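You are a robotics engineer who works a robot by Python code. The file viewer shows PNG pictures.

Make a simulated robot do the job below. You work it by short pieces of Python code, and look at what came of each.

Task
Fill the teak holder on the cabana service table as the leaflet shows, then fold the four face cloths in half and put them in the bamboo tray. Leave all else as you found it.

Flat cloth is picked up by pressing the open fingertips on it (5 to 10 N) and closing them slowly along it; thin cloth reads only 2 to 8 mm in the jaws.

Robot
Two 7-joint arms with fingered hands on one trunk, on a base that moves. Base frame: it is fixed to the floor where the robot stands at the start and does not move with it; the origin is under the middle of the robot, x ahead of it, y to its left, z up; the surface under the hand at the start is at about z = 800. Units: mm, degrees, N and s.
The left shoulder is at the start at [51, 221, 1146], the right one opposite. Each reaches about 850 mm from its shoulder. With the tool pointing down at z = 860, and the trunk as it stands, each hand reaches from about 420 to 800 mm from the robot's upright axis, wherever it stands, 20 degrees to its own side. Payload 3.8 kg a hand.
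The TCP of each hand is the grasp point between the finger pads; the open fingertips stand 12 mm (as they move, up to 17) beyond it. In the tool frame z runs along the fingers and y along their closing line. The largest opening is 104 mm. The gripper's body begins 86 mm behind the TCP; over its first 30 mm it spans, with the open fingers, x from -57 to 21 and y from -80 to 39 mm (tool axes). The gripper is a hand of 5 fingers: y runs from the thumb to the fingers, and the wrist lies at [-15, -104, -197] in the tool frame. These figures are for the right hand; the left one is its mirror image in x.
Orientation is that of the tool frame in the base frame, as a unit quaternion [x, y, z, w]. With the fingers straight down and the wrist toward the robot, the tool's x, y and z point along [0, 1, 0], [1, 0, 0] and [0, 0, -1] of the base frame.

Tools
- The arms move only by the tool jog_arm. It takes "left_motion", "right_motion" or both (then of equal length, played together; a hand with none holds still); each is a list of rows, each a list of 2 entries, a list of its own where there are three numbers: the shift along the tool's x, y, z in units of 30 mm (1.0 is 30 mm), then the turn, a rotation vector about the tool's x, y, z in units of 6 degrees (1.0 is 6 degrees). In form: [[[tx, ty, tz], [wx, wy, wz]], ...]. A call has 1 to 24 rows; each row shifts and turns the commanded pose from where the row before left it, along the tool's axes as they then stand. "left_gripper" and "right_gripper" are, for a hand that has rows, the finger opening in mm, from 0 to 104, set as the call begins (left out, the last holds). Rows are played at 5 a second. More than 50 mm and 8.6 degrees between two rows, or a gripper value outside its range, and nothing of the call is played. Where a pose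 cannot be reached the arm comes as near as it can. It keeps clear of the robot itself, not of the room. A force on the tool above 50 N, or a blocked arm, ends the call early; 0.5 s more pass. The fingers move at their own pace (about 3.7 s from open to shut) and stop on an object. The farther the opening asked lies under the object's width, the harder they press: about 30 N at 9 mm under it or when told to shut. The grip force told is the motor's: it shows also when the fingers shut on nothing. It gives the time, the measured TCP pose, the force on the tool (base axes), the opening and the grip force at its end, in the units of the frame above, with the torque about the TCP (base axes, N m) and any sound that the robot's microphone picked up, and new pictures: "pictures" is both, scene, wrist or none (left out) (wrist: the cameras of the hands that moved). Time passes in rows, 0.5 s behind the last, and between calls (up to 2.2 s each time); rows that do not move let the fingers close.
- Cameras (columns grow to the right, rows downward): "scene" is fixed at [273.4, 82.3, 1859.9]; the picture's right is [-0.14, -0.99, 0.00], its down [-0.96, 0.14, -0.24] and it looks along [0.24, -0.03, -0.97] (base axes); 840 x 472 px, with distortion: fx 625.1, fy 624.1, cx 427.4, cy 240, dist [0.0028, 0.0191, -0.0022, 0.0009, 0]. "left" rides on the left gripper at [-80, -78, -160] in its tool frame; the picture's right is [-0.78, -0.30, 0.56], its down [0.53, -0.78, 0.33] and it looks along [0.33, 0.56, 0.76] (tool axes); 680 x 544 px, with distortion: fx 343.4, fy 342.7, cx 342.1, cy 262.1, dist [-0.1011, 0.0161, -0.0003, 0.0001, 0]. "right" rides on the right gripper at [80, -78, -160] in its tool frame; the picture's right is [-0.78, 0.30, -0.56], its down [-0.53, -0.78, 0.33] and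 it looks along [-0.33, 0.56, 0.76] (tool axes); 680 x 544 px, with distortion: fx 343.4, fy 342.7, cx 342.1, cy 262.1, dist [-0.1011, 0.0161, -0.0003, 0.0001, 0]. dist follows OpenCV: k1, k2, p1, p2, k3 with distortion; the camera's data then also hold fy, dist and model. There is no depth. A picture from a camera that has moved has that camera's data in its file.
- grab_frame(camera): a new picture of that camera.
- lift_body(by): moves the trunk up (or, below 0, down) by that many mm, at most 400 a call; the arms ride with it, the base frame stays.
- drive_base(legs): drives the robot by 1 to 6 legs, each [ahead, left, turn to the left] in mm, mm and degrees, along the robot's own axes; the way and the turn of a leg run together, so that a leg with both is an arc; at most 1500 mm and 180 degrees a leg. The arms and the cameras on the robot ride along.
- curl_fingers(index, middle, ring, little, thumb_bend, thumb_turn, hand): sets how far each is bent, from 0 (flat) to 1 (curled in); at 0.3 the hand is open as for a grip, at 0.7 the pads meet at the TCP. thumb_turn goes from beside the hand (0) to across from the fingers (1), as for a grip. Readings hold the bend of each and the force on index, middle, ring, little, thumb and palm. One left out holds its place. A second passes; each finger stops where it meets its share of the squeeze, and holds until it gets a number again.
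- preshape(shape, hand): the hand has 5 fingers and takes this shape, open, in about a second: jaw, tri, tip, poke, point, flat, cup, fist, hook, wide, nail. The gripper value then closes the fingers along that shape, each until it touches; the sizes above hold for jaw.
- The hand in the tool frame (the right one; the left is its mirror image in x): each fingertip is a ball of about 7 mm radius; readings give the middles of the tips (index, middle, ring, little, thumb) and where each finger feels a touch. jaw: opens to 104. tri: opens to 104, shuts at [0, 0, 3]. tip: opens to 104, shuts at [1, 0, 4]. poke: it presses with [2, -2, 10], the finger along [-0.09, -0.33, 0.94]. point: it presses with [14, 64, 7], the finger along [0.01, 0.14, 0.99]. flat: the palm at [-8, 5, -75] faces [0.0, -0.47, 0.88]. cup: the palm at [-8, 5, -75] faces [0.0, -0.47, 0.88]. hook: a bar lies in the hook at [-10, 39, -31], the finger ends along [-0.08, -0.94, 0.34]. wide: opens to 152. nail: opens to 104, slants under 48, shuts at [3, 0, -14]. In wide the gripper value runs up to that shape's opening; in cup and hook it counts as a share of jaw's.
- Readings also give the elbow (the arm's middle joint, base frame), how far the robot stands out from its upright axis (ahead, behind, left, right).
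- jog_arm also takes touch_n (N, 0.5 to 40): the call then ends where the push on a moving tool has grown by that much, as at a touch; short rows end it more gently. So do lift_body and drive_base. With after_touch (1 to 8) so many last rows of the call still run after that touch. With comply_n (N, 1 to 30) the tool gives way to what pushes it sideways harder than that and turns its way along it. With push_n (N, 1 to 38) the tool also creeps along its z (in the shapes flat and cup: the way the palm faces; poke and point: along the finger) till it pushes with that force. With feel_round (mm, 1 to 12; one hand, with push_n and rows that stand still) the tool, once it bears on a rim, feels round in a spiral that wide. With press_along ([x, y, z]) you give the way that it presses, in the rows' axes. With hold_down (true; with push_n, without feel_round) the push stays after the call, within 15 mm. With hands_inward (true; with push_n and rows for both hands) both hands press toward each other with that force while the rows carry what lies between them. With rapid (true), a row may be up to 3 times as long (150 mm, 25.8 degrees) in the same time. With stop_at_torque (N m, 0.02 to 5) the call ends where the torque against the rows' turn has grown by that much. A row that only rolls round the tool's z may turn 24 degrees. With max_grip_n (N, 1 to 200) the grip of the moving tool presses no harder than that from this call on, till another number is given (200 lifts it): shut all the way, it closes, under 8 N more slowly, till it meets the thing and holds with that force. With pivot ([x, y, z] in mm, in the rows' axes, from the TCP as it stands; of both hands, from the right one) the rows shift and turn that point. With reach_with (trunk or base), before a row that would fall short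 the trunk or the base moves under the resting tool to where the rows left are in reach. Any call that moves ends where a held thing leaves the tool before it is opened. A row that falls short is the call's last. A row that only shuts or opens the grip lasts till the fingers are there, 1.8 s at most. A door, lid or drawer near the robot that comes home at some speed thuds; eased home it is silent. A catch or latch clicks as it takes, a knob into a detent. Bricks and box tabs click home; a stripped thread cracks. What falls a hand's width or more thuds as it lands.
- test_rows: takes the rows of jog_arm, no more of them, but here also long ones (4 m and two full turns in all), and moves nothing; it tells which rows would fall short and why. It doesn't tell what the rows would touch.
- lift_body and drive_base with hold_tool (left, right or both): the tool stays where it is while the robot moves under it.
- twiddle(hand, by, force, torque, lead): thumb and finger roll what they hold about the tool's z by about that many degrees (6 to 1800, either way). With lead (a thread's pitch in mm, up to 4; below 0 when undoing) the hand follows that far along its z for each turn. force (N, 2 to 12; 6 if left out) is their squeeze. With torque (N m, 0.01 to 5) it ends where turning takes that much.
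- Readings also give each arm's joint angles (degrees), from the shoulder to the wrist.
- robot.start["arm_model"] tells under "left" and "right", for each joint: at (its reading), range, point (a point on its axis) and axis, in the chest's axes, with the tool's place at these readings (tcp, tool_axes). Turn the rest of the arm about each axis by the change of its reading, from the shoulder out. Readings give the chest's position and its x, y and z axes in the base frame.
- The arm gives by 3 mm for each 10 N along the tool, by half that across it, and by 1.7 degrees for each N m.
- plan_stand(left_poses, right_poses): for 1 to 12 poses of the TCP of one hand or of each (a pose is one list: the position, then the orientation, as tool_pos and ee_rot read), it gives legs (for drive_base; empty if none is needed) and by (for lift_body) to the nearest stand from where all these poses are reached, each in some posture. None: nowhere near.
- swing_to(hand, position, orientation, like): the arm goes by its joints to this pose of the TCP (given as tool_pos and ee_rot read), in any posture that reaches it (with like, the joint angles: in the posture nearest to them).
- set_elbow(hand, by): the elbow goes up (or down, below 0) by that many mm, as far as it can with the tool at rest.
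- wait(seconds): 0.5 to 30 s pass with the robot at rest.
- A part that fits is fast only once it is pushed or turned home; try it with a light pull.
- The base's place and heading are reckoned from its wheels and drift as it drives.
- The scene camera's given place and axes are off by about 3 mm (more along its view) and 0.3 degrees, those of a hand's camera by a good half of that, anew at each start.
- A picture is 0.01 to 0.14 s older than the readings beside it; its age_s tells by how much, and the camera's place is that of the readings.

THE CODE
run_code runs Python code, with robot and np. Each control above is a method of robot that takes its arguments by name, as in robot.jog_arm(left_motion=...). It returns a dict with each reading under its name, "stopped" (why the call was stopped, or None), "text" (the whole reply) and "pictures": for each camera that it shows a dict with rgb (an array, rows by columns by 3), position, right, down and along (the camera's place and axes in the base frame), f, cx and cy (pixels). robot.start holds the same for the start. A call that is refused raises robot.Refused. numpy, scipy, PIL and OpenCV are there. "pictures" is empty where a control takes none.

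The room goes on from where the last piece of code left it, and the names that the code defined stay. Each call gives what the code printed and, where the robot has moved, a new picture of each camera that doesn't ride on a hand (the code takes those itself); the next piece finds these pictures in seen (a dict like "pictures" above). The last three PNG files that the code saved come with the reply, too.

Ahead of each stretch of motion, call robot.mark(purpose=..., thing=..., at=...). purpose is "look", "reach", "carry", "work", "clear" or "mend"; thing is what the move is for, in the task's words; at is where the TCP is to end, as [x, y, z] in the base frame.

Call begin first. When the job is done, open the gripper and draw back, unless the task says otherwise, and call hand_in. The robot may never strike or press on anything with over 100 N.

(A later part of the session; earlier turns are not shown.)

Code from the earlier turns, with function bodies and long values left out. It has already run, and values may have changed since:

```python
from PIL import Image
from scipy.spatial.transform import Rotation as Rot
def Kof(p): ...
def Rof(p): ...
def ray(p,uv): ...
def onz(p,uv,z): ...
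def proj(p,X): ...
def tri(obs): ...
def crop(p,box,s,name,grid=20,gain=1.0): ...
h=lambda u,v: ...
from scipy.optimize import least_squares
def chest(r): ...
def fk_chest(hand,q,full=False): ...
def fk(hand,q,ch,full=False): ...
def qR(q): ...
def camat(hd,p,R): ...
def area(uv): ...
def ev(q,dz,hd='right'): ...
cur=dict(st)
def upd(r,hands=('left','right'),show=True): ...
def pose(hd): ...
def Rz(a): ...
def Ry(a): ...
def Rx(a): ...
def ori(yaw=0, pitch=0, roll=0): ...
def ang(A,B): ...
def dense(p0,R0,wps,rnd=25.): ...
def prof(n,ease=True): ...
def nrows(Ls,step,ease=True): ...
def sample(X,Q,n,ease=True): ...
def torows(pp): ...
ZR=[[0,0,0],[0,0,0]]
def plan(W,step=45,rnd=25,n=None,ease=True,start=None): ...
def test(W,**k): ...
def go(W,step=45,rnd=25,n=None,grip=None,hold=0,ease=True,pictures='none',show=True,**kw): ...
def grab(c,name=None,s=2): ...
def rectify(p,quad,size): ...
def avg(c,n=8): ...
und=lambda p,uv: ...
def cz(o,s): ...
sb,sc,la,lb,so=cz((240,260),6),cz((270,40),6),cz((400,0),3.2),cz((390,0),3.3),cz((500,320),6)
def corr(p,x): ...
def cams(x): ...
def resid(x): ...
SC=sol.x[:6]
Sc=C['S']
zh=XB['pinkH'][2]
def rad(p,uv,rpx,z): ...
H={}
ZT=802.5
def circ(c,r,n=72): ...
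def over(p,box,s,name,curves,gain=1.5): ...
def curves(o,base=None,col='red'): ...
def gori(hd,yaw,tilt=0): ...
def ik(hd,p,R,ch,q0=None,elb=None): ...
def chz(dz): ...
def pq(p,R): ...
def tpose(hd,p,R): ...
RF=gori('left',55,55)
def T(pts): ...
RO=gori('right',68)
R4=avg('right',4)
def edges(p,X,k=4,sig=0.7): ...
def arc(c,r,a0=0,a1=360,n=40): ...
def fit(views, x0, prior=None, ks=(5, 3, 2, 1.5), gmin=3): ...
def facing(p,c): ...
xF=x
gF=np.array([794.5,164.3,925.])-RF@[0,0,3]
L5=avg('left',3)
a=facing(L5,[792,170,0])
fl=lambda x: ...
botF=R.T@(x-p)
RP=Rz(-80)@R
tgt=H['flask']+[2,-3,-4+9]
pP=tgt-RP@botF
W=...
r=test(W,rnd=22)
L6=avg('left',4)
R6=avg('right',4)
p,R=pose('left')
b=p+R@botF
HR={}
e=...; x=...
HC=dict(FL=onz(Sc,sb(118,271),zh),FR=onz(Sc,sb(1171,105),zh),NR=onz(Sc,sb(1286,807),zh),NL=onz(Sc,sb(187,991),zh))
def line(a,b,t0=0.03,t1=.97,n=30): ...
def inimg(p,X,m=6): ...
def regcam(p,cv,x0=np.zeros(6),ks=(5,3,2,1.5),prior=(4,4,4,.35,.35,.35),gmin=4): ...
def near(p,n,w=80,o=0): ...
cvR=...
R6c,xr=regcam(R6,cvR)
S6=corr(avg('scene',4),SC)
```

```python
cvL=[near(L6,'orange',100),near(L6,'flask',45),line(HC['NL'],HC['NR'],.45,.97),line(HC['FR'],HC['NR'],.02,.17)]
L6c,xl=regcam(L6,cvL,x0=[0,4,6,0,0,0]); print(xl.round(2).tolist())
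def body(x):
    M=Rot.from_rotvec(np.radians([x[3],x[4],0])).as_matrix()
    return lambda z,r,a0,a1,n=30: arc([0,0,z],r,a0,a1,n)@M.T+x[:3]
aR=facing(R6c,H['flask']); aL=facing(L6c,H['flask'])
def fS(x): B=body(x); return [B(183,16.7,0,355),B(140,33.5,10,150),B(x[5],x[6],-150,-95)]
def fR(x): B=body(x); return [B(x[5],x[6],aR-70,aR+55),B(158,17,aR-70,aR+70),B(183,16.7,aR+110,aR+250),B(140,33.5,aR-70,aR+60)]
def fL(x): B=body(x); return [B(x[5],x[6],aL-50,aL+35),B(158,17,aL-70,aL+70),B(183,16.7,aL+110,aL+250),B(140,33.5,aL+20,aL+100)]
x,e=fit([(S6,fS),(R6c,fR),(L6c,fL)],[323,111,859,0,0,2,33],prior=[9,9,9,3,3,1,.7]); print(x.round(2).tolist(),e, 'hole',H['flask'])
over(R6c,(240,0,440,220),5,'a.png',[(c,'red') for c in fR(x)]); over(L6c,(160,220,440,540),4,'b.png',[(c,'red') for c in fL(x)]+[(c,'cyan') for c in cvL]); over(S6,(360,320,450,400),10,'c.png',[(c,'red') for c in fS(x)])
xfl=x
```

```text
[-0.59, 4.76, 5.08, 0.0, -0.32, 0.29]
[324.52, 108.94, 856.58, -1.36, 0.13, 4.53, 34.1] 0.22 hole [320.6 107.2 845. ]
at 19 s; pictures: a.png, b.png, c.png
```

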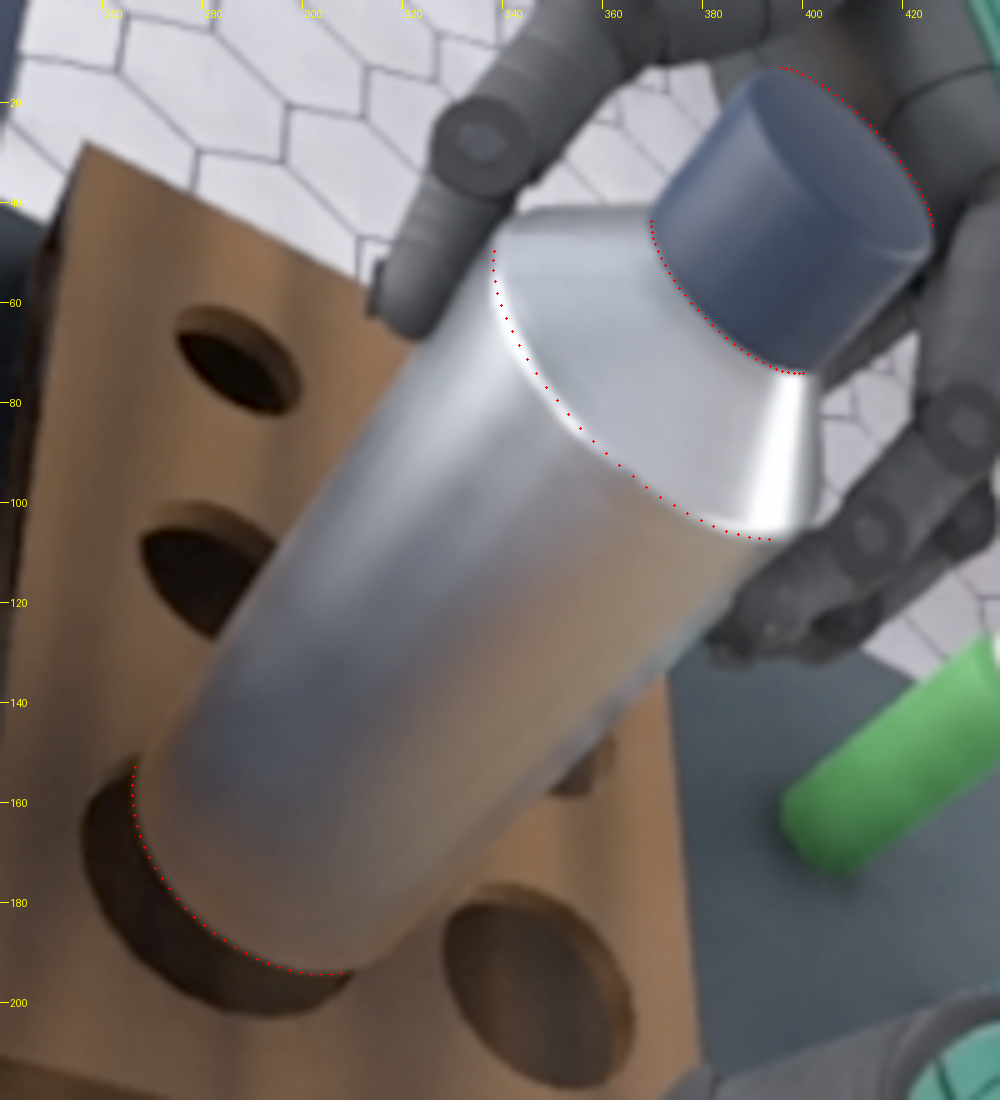

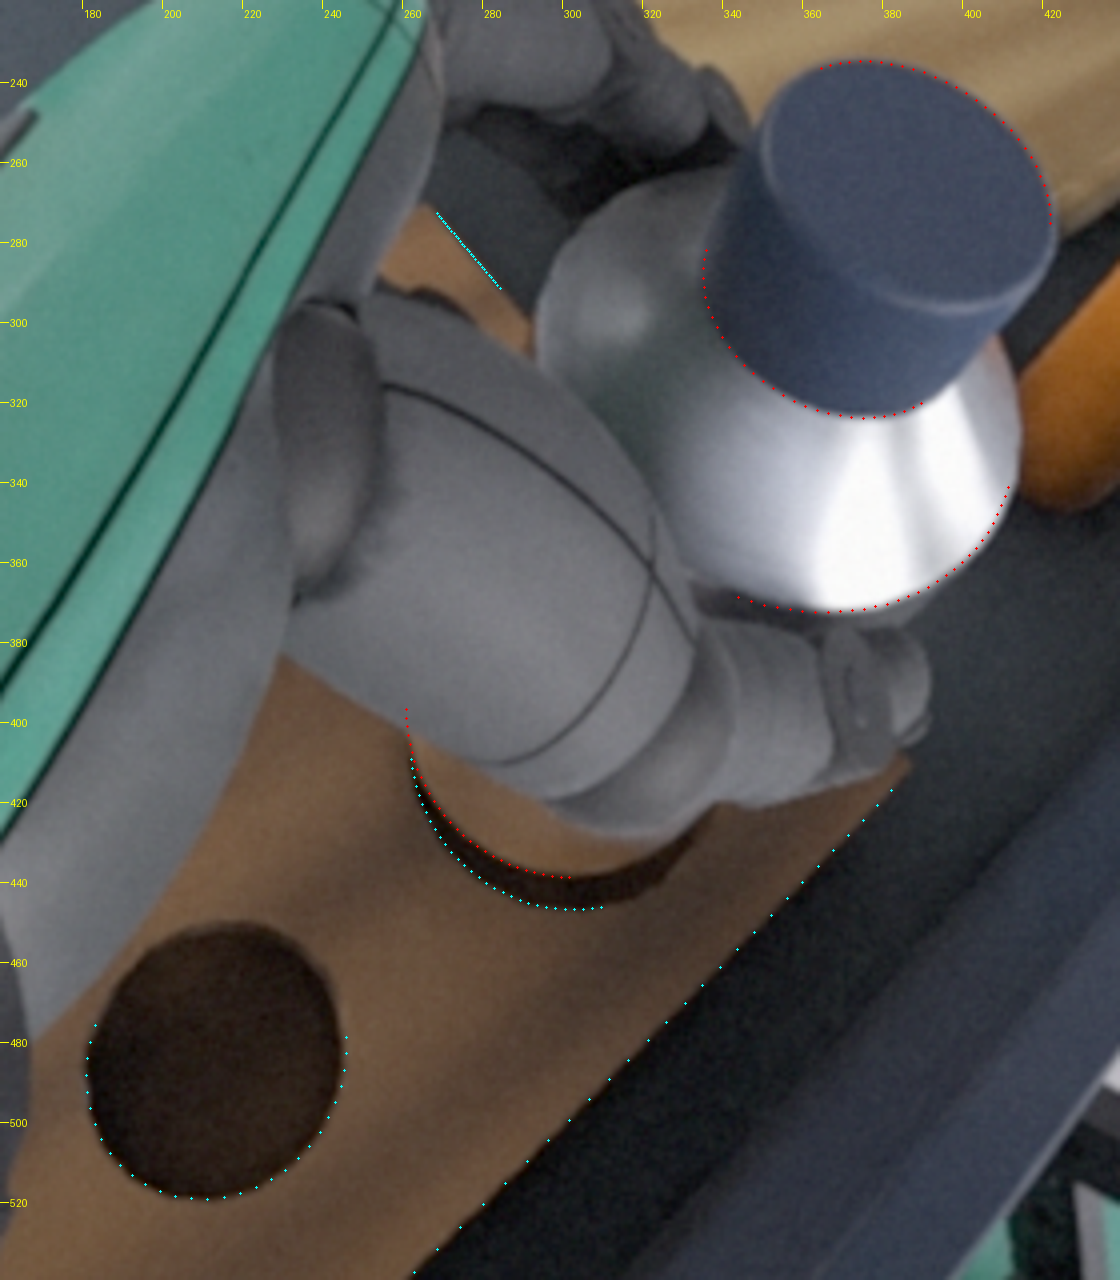

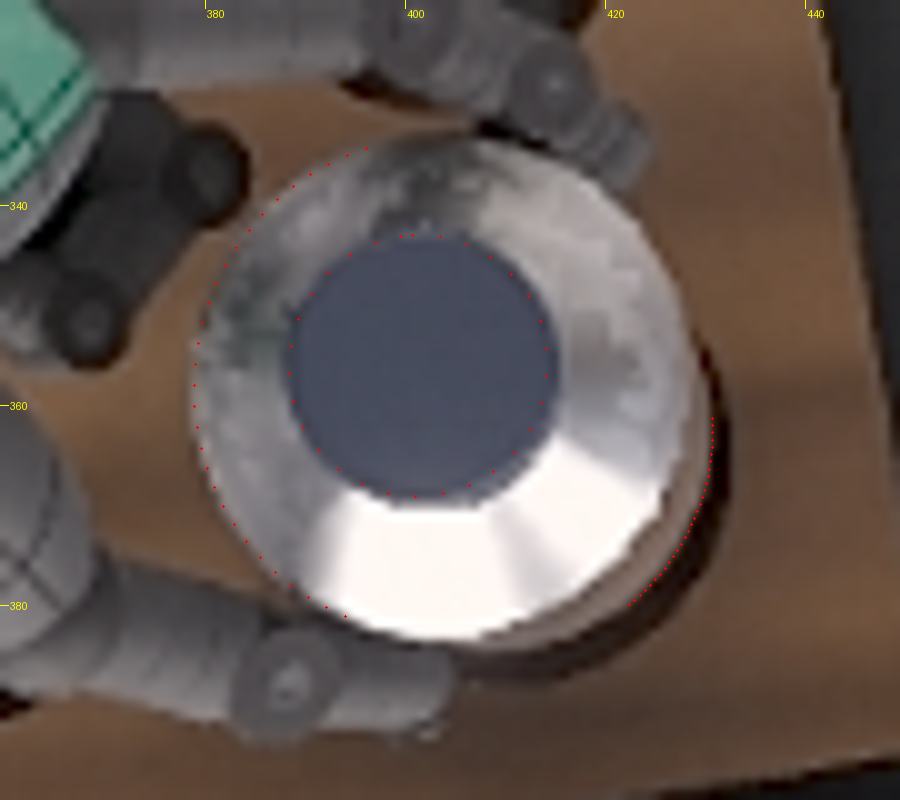

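```python
def insert(hd,bot_true,lean,hole,bot_tool,depth_to=804,touch=5,pre=5,step=8):
    p,R=pose(hd); M=Rot.from_rotvec(np.radians([-lean[0],-lean[1],0])).as_matrix()
    b=p+R@bot_tool; R2=M@R
    d=np.r_[hole[:2]-bot_true[:2],0]
    z1=min(bot_true[2],hole[2]+pre)-bot_true[2]
    p1=b+d+[0,0,z1]-R2@bot_tool; p2=b+d+[0,0,depth_to-bot_true[2]]-R2@bot_tool
    n=int(np.ceil((p1[2]-p2[2])/step))
    pp=[(p,R),(p1+[0,0,1.0],R2),(p1,R2)]+[(p1+(p2-p1)*(i+1)/n,R2) for i in range(n)]
    r=upd(robot.jog_arm(**{hd+'_motion':torows(pp)},touch_n=touch),[hd])
    q,Rq=pose(hd); print('foot now at z',round((q+Rq@bot_tool-b)[2]+bot_true[2],1),'aim',p2,'|',r['text'][:300] if r['stopped'] else '')
    return r
r=insert('left',xfl[:3],(-1.15,0.05),H['flask'],botF)
R7=avg('right',2); crop(R7,(200,20,440,260),4,'a.png',gain=1.5)
```

```text
t 22.4 stopped: stopped in row 8 (left hand): the force on the tool changed by as much as was asked; the commanded pose now lies on the row's line, as far along as the tool got | base [-2.0, 1.9, 0.2] chest [-15.1, -0.0, 1248.3]
  left {'tool_pos': [317.9, 102.8, 934.5], 'contact_force': [0.0, -0.5, -0.8], 'moment': [0.06, 0.01, -0.04], 'opening': 55.2, 'finger_force': 24.1, 'finger forces': [11.9, 12.3, 0.1, 0.1, 24.2, 0.0], 'joint angles': [-13.7, 48.9, -7.2, 122.6, 94.7, -51.3, 4.3]}
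foot now at z 812.1 aim [317.5 103.2 926.4] | t: 22.4
left_tool_pos: [317.9, 102.8, 934.5]
left_ee_rot: [0.749, 0.479, -0.388, 0.243]
left_contact_force: [0.0, -0.5, -0.8]
left_moment: [0.06, 0.01, -0.04]
left_opening: 55.2
left_finger_force: 24.1
left_shape: tri
left_bend: [0.47, 0.47, 1.0, 1.0, 0.52, 0.99]
left_finger forces: [11.9, 12.3, 0.1
at 22 s; pictures: scene, a.png
```

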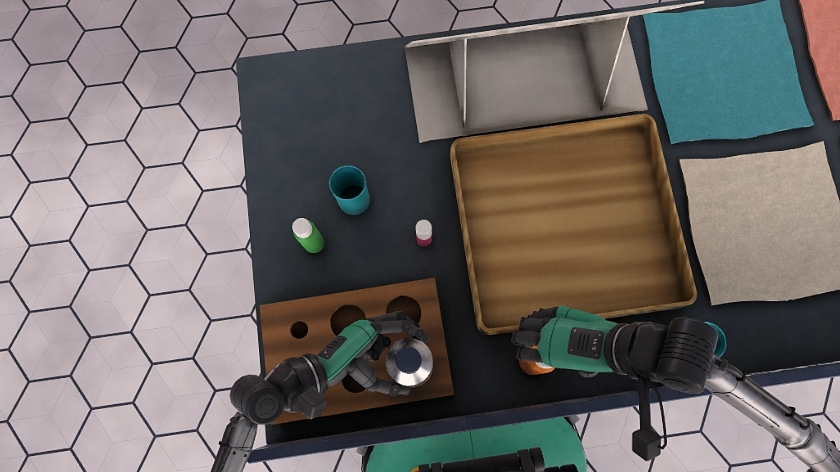

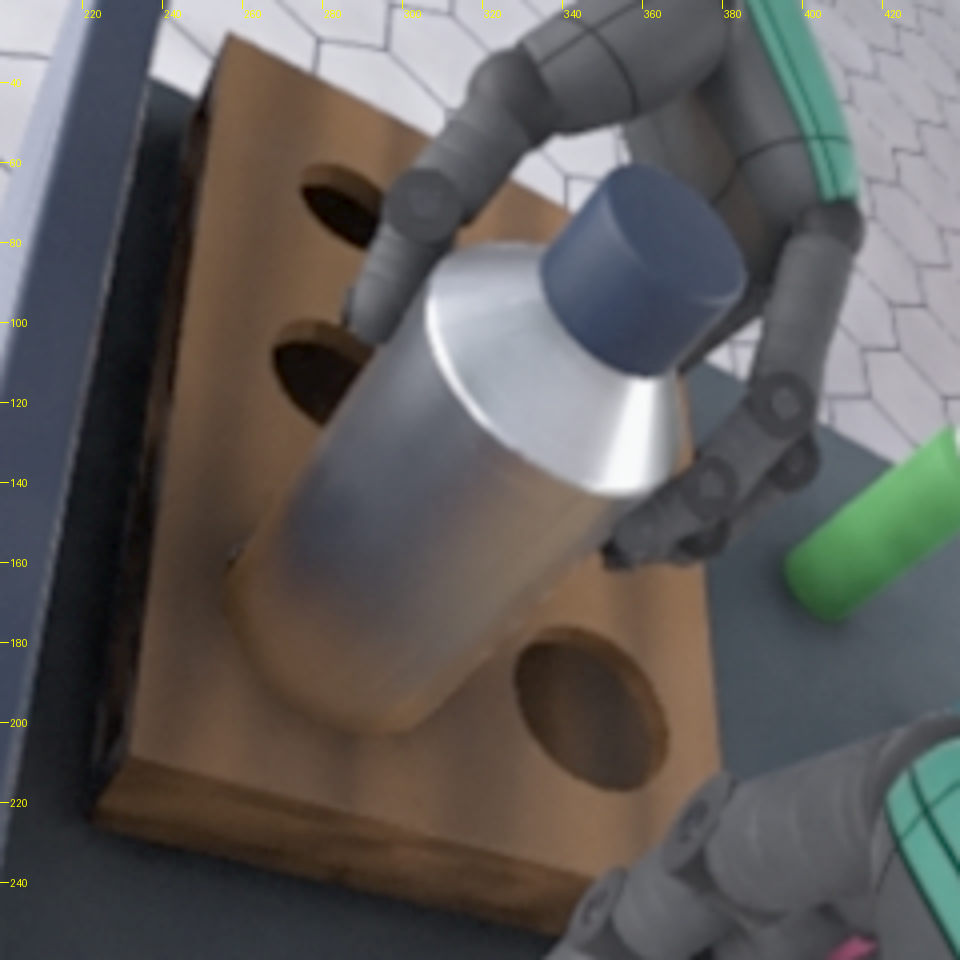

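```python
p,R=pose('left')
pk=np.array([440,395,1000.]); Rk=gori('left',-55)
W={'left':[(p-70*R[:,2],R),(pk,Rk)]}
r=test(W,rnd=40); assert 'every row' in r['text']
robot.mark(purpose='clear',thing='flask',at=pk.tolist())
upd(robot.jog_arm(left_motion=[ZR]*3,left_gripper=90),['left'])
go(W,rnd=40)
aR=facing(R4,[301,-91,0])
def fo(x): return [arc(x[:3]+[0,0,138],x[3],aR+90,aR+270),arc(x[:3]+[0,0,x[4]],x[3],aR-75,aR+75),arc(x[:3]+[0,0,3],x[5],aR-70,aR+70)]
R4b=avg('right',4)
x,e=fit([(R4b,fo)],[300,-91,808,17,116,22],prior=[3,3,1,1,5,1],ks=(4,3,2,1.5),gmin=2); print(x,e); xO=x
over(R4b,(200,290,350,410),8,'a.png',[(c,'red') for c in fo(x)],gain=2)
L8=avg('left',3); over(L8,(0,0,680,544),2,'b.png',[(circ(H[n],HR[n]),'cyan') for n in H]+curves('green'));
```

```text
11 rows: every row is in reach
left fingertips at the last pose, as now bent (base frame): [[452.0, 361.0, 997.0], [467.0, 369.0, 997.0], [456.0, 414.0, 1067.0], [465.0, 421.0, 1072.0], [416.0, 426.0, 998.0]]
t 24.1 stopped: None | base [-2.0, 1.9, 0.2] chest [-15.2, -0.0, 1248.4]
  left {'tool_pos': [317.9, 102.8, 934.2], 'contact_force': [0.1, -0.2, 0.3], 'moment': [0.06, 0.0, -0.01], 'opening': 90.9, 'finger_force': 0.0, 'finger forces': [0.0, 0.1, 0.1, 0.0, 0.0, 0.0], 'joint angles': [-13.7, 48.9, -7.3, 122.6, 94.7, -51.3, 4.3]}
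t 26.8 stopped: None | base [-2.0, 1.9, 0.2] chest [-15.2, 0.1, 1248.3]
  left {'tool_pos': [438.7, 395.7, 1001.2], 'contact_force': [-0.1, 0.1, -0.2], 'moment': [-0.03, -0.02, 0.0], 'opening': 90.9, 'finger_force': 0.0, 'finger forces': [0.0, 0.1, 0.0, 0.1, 0.0, 0.0], 'joint angles': [9.2, 67.4, 3.5, 97.0, 96.4, -77.6, -49.9]}
[302.7 -90.4 803.   16.5 117.   22.3] 0.1
at 27 s; pictures: scene, a.png, b.png
```

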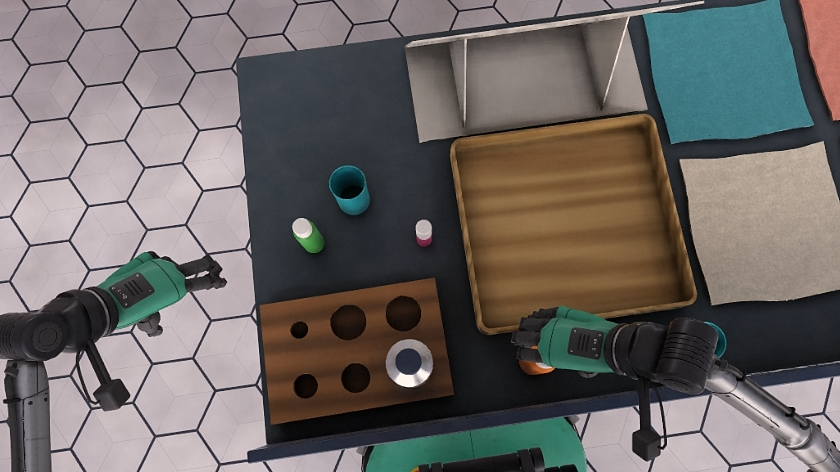

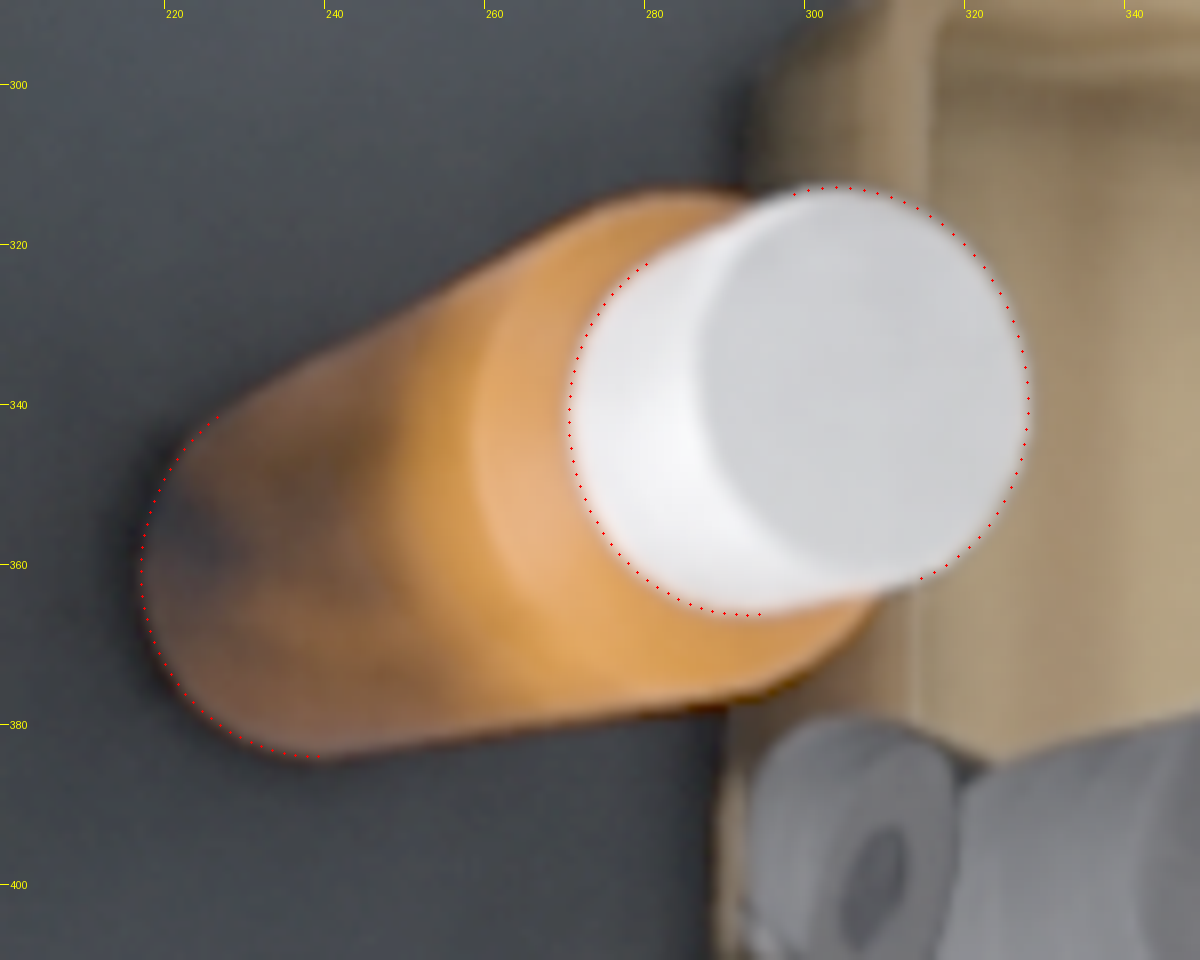

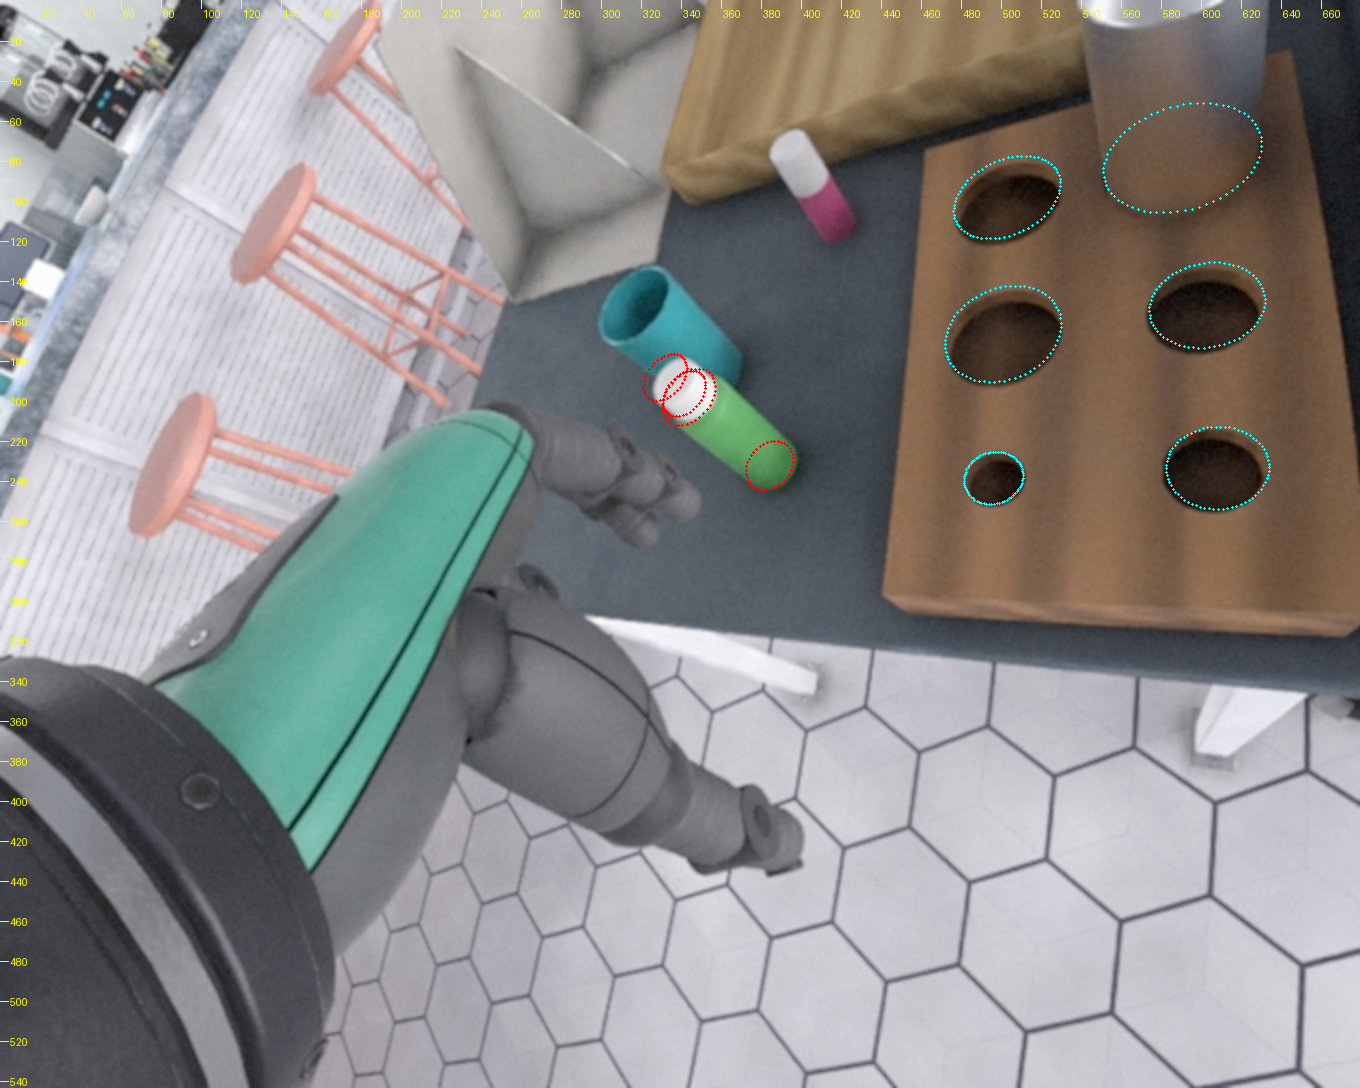

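```python
R4c=corr(R4b,xr); aL=facing(L6c,[301,-91,0])
def fo(x,a): c=np.array([x[0],x[1],ZT]); return [arc(c+[0,0,x[2]],x[3],a+90,a+270),arc(c+[0,0,x[4]],x[3],a-75,a+75),arc(c+[0,0,x[6]],x[5],a-70,a+70)]
x,e=fit([(R4c,lambda x:fo(x,aR)),(L6c,lambda x:fo(x,aL)[:2]),(Sc,lambda x:[arc([x[0],x[1],ZT+x[2]],x[3],-170,0),arc([x[0],x[1],ZT+x[6]],x[5],40,150)])],[301.5,-91,137,16.7,116,22,3],prior=[3,3,5,1,5,1,2],ks=(4,3,2,1.5),gmin=2); print(x.round(2).tolist(),e)
xO=x
i1=over(R4c,(200,290,350,410),5,None,[(c,'red') for c in fo(x,aR)],gain=2); i2=over(L6c,(400,240,520,360),5,None,[(c,'red') for c in fo(x,aL)],gain=2)
im=Image.new('RGB',(1350,600)); im.paste(i1,(0,0)); im.paste(i2,(750,0)); im.save('a.png')
```

```text
[301.41, -91.4, 134.65, 17.3, 119.15, 22.86, 8.74] 0.22
at 27 s; pictures: a.png
```

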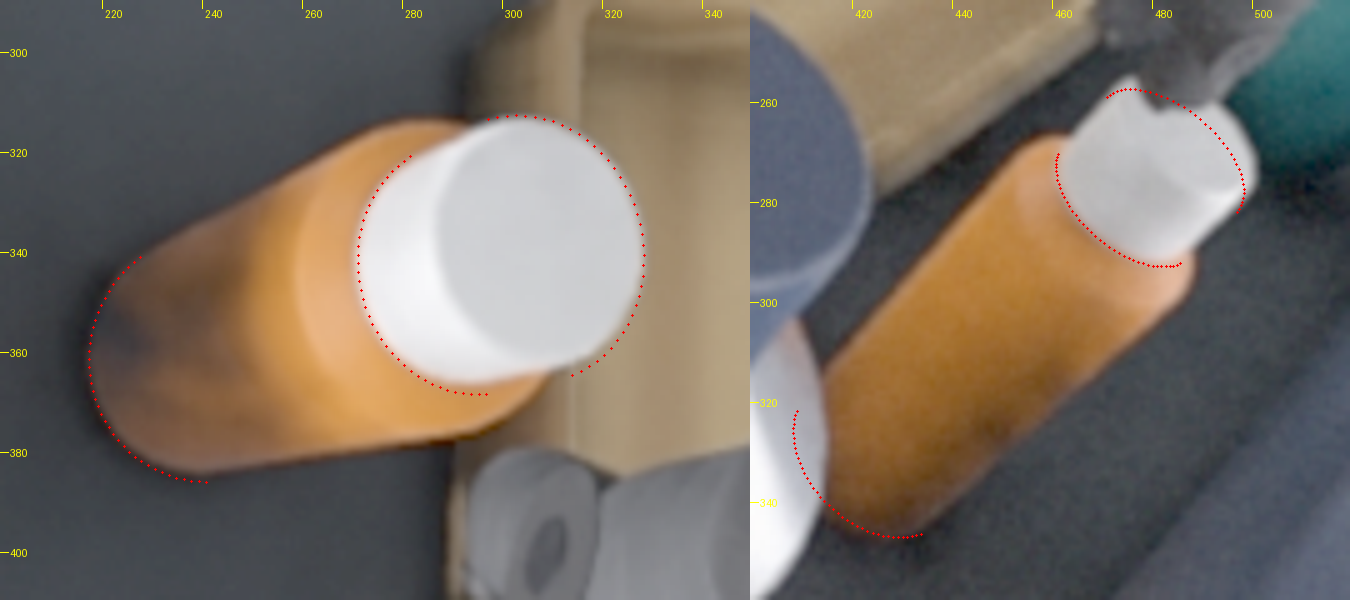

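```python
gO=np.array([301.8,-90.7,935.])-RO@[-1.5,0,0]
robot.mark(purpose='reach',thing='orange bottle',at=gO.round().tolist())
upd(robot.preshape(shape='tri',hand='right'),['right'])
go({'right':[(gO,RO)]},step=14,grip={'right':56})
R9=avg('right',4)
def fo(x,a): c=np.array([x[0],x[1],0]); return [arc(c+[0,0,x[2]],x[3],a+90,a+200),arc(c+[0,0,x[4]],x[3],a-75,a+45),arc(c+[0,0,x[6]],x[5],a-70,a+70)]
x,e=fit([(R4b,lambda x:fo(x,aR)),(R9,lambda x:fo(x,aR))],[302.7,-90.4,941,16.5,920,22.3,806],prior=[3,3,5,1,5,1,3],ks=(4,3,2,1.5),gmin=2); print(x.round(2).tolist(),e)
over(R9,(200,230,400,430),6,'a.png',[(c,'red') for c in fo(x,aR)],gain=2); xO=x
p,R=pose('right'); print(R.T@(np.r_[x[:2],x[2]]-p),cur['right_fingertips'])
```

```text
t 27.7 stopped: None | base [-2.0, 1.9, 0.2] chest [-15.1, 0.1, 1248.4]
  right {'tool_pos': [298.8, -90.1, 979.1], 'contact_force': [-0.2, -0.3, 0.2], 'moment': [0.02, -0.03, -0.01], 'opening': 100.7, 'finger_force': 0.1, 'finger forces': [0.1, 0.0, 0.0, 0.0, 0.1, 0.0], 'joint angles': [9.5, 44.3, -20.3, 142.0, 60.9, -82.2, -13.0]}
t 29.3 stopped: None | base [-2.0, 1.9, 0.2] chest [-15.0, 0.1, 1248.4]
  right {'tool_pos': [300.3, -89.8, 934.9], 'contact_force': [-0.2, -0.2, 0.1], 'moment': [0.02, -0.02, 0.01], 'opening': 55.2, 'finger_force': 0.0, 'finger forces': [0.0, 0.0, 0.0, 0.0, 0.1, 0.0], 'joint angles': [4.2, 45.0, -22.9, 138.6, 56.4, -75.6, -17.4]}
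[300.97, -91.03, 944.4, 16.17, 923.34, 22.04, 811.46] 0.1
[-1.1 -0.8 -9.5] [[8.7, 35.3, 4.0], [-8.3, 34.7, 3.7], [-25.4, -7.4, -55.1], [-37.2, -8.1, -62.3], [0.2, -36.0, 1.8]]
at 29 s; pictures: scene, a.png
```

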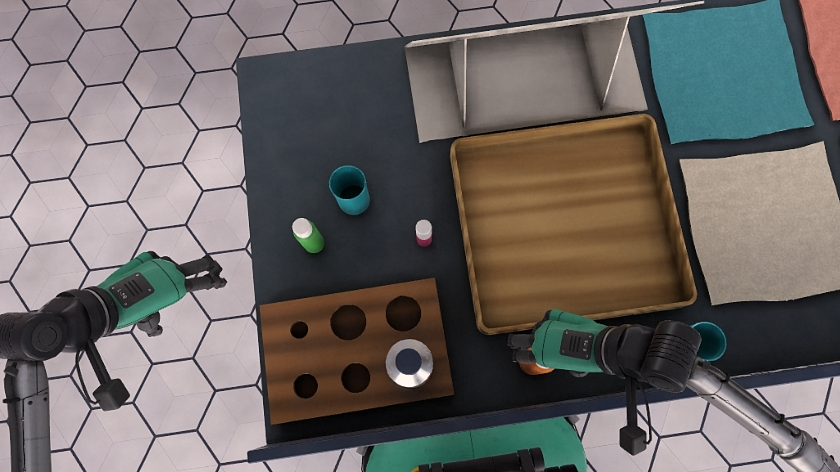

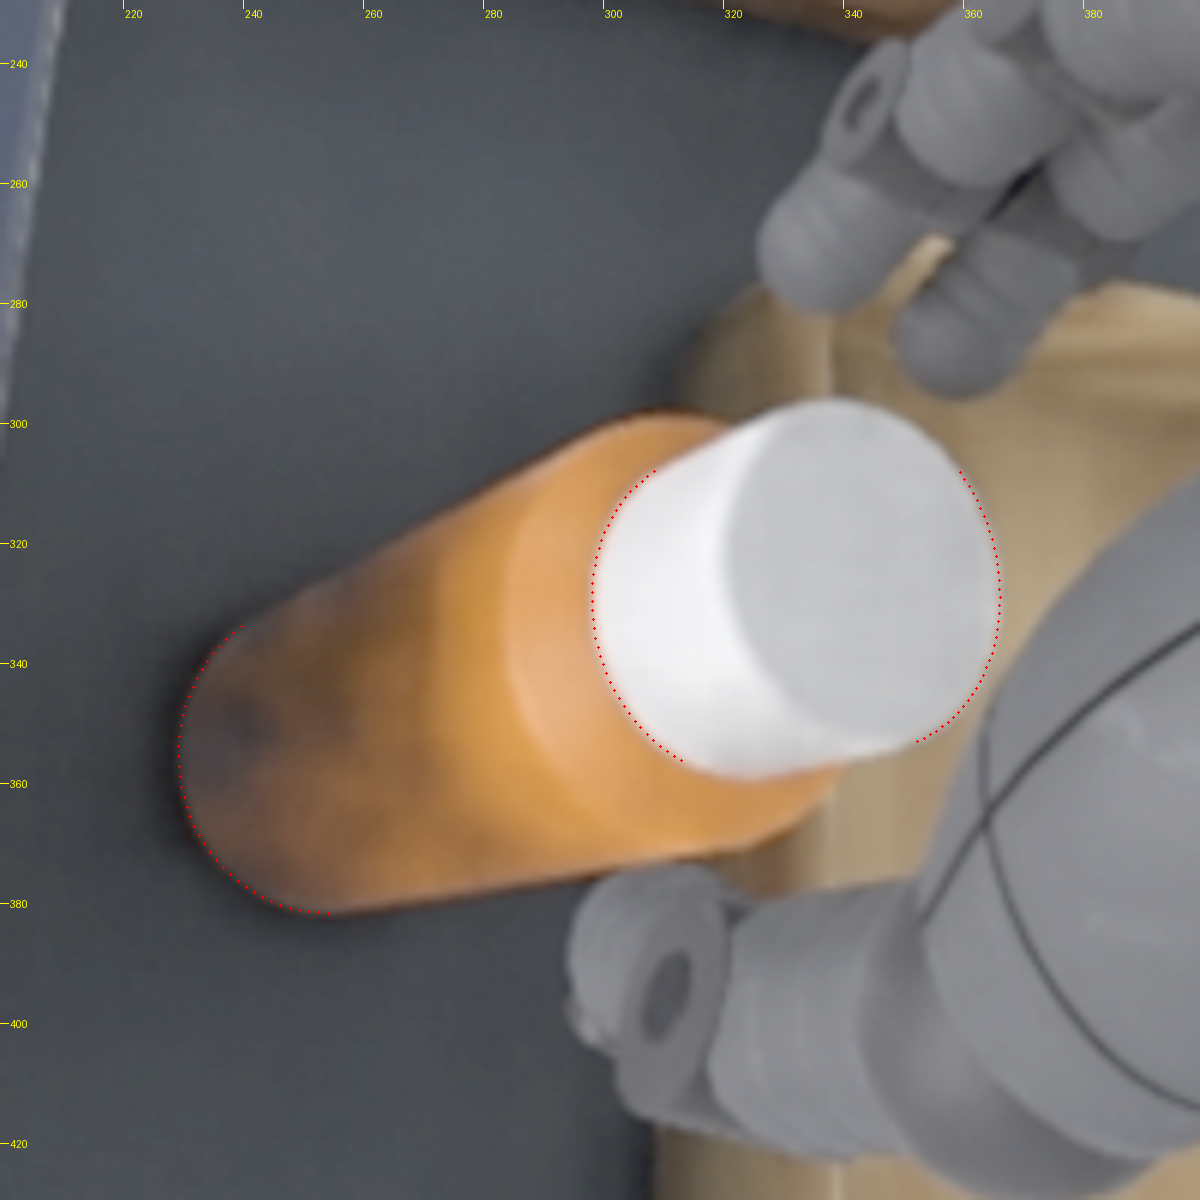

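```python
r=upd(robot.jog_arm(right_motion=[ZR]*5,right_gripper=12,max_grip_n=20),['right']); print(cur['right_fingertips'])
assert cur['right_finger_force']>12 and cur['right_opening']>20
p,R=pose('right'); botO=R.T@(np.array([xO[0],xO[1],xO[6]-3.5])-p); print(botO)
RP=Rz(-38)@R; pP=H['orange']+[-1,0.5,5.5+8]-RP@botO
W={'right':[(p+[0,0,25],R),(np.array([335,-60,1003.]),R),(np.array([425,25,1005.]),Rz(-15)@R),(np.array([435,125,1005.]),Rz(-28)@R),(np.array([385,197,1005.]),Rz(-36)@R),(pP+[5,0,14],RP),(pP,RP)]}
r=test(W,rnd=25); assert 'every row' in r['text']
robot.mark(purpose='carry',thing='orange bottle',at=(pP-[0,0,42]).round().tolist())
go(W,rnd=25,hold=2)
R10=avg('right',4); L10=avg('left',4); S10=corr(avg('scene',3),SC)
p,R=pose('right'); b=p+R@botO
hol=[(circ(H[n],HR[n]),'cyan') for n in H]+[(line(HC[a],HC[b_]),'cyan') for a,b_ in(('FL','FR'),('FR','NR'),('NR','NL'),('NL','FL'))]
over(R10,(0,100,450,544),3,'a.png',hol+[(circ(b,22),'red')]); over(L10,(400,0,680,330),4,'b.png',hol);
```

```text
t 31.2 stopped: None | base [-2.0, 1.9, 0.2] chest [-15.1, 0.1, 1248.3]
  right {'tool_pos': [300.4, -90.0, 934.5], 'contact_force': [-0.1, -0.3, 0.0], 'moment': [0.03, -0.03, -0.01], 'opening': 22.3, 'finger_force': 19.9, 'finger forces': [8.2, 9.6, 0.0, 0.0, 17.9, 0.0], 'joint angles': [4.6, 44.9, -23.3, 138.5, 56.0, -76.2, -17.1]}
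[[8.3, 17.9, 4.3], [-9.9, 18.4, 3.9], [-24.9, -5.1, -63.4], [-37.3, -6.6, -68.6], [0.2, -20.3, 3.0]]
[ -1.1  -0.2 126.5]
13 rows: every row is in reach
right fingertips at the last pose, as now bent (base frame): [[322.0, 215.0, 983.0], [333.0, 199.0, 983.0], [319.0, 173.0, 1051.0], [325.0, 162.0, 1056.0], [295.0, 188.0, 984.0]]
t 34.3 stopped: None | base [-2.0, 1.9, 0.2] chest [-14.6, 0.3, 1248.2]
  right {'tool_pos': [312.4, 198.2, 986.6], 'contact_force': [-0.2, -0.1, -1.6], 'moment': [0.03, -0.01, 0.01], 'opening': 21.6, 'finger_force': 19.9, 'finger forces': [8.5, 10.5, 0.0, 0.1, 18.7, 0.0], 'joint angles': [59.9, -2.1, -80.4, 108.1, 25.1, -94.8, 64.9]}
at 34 s; pictures: scene, a.png, b.png
```

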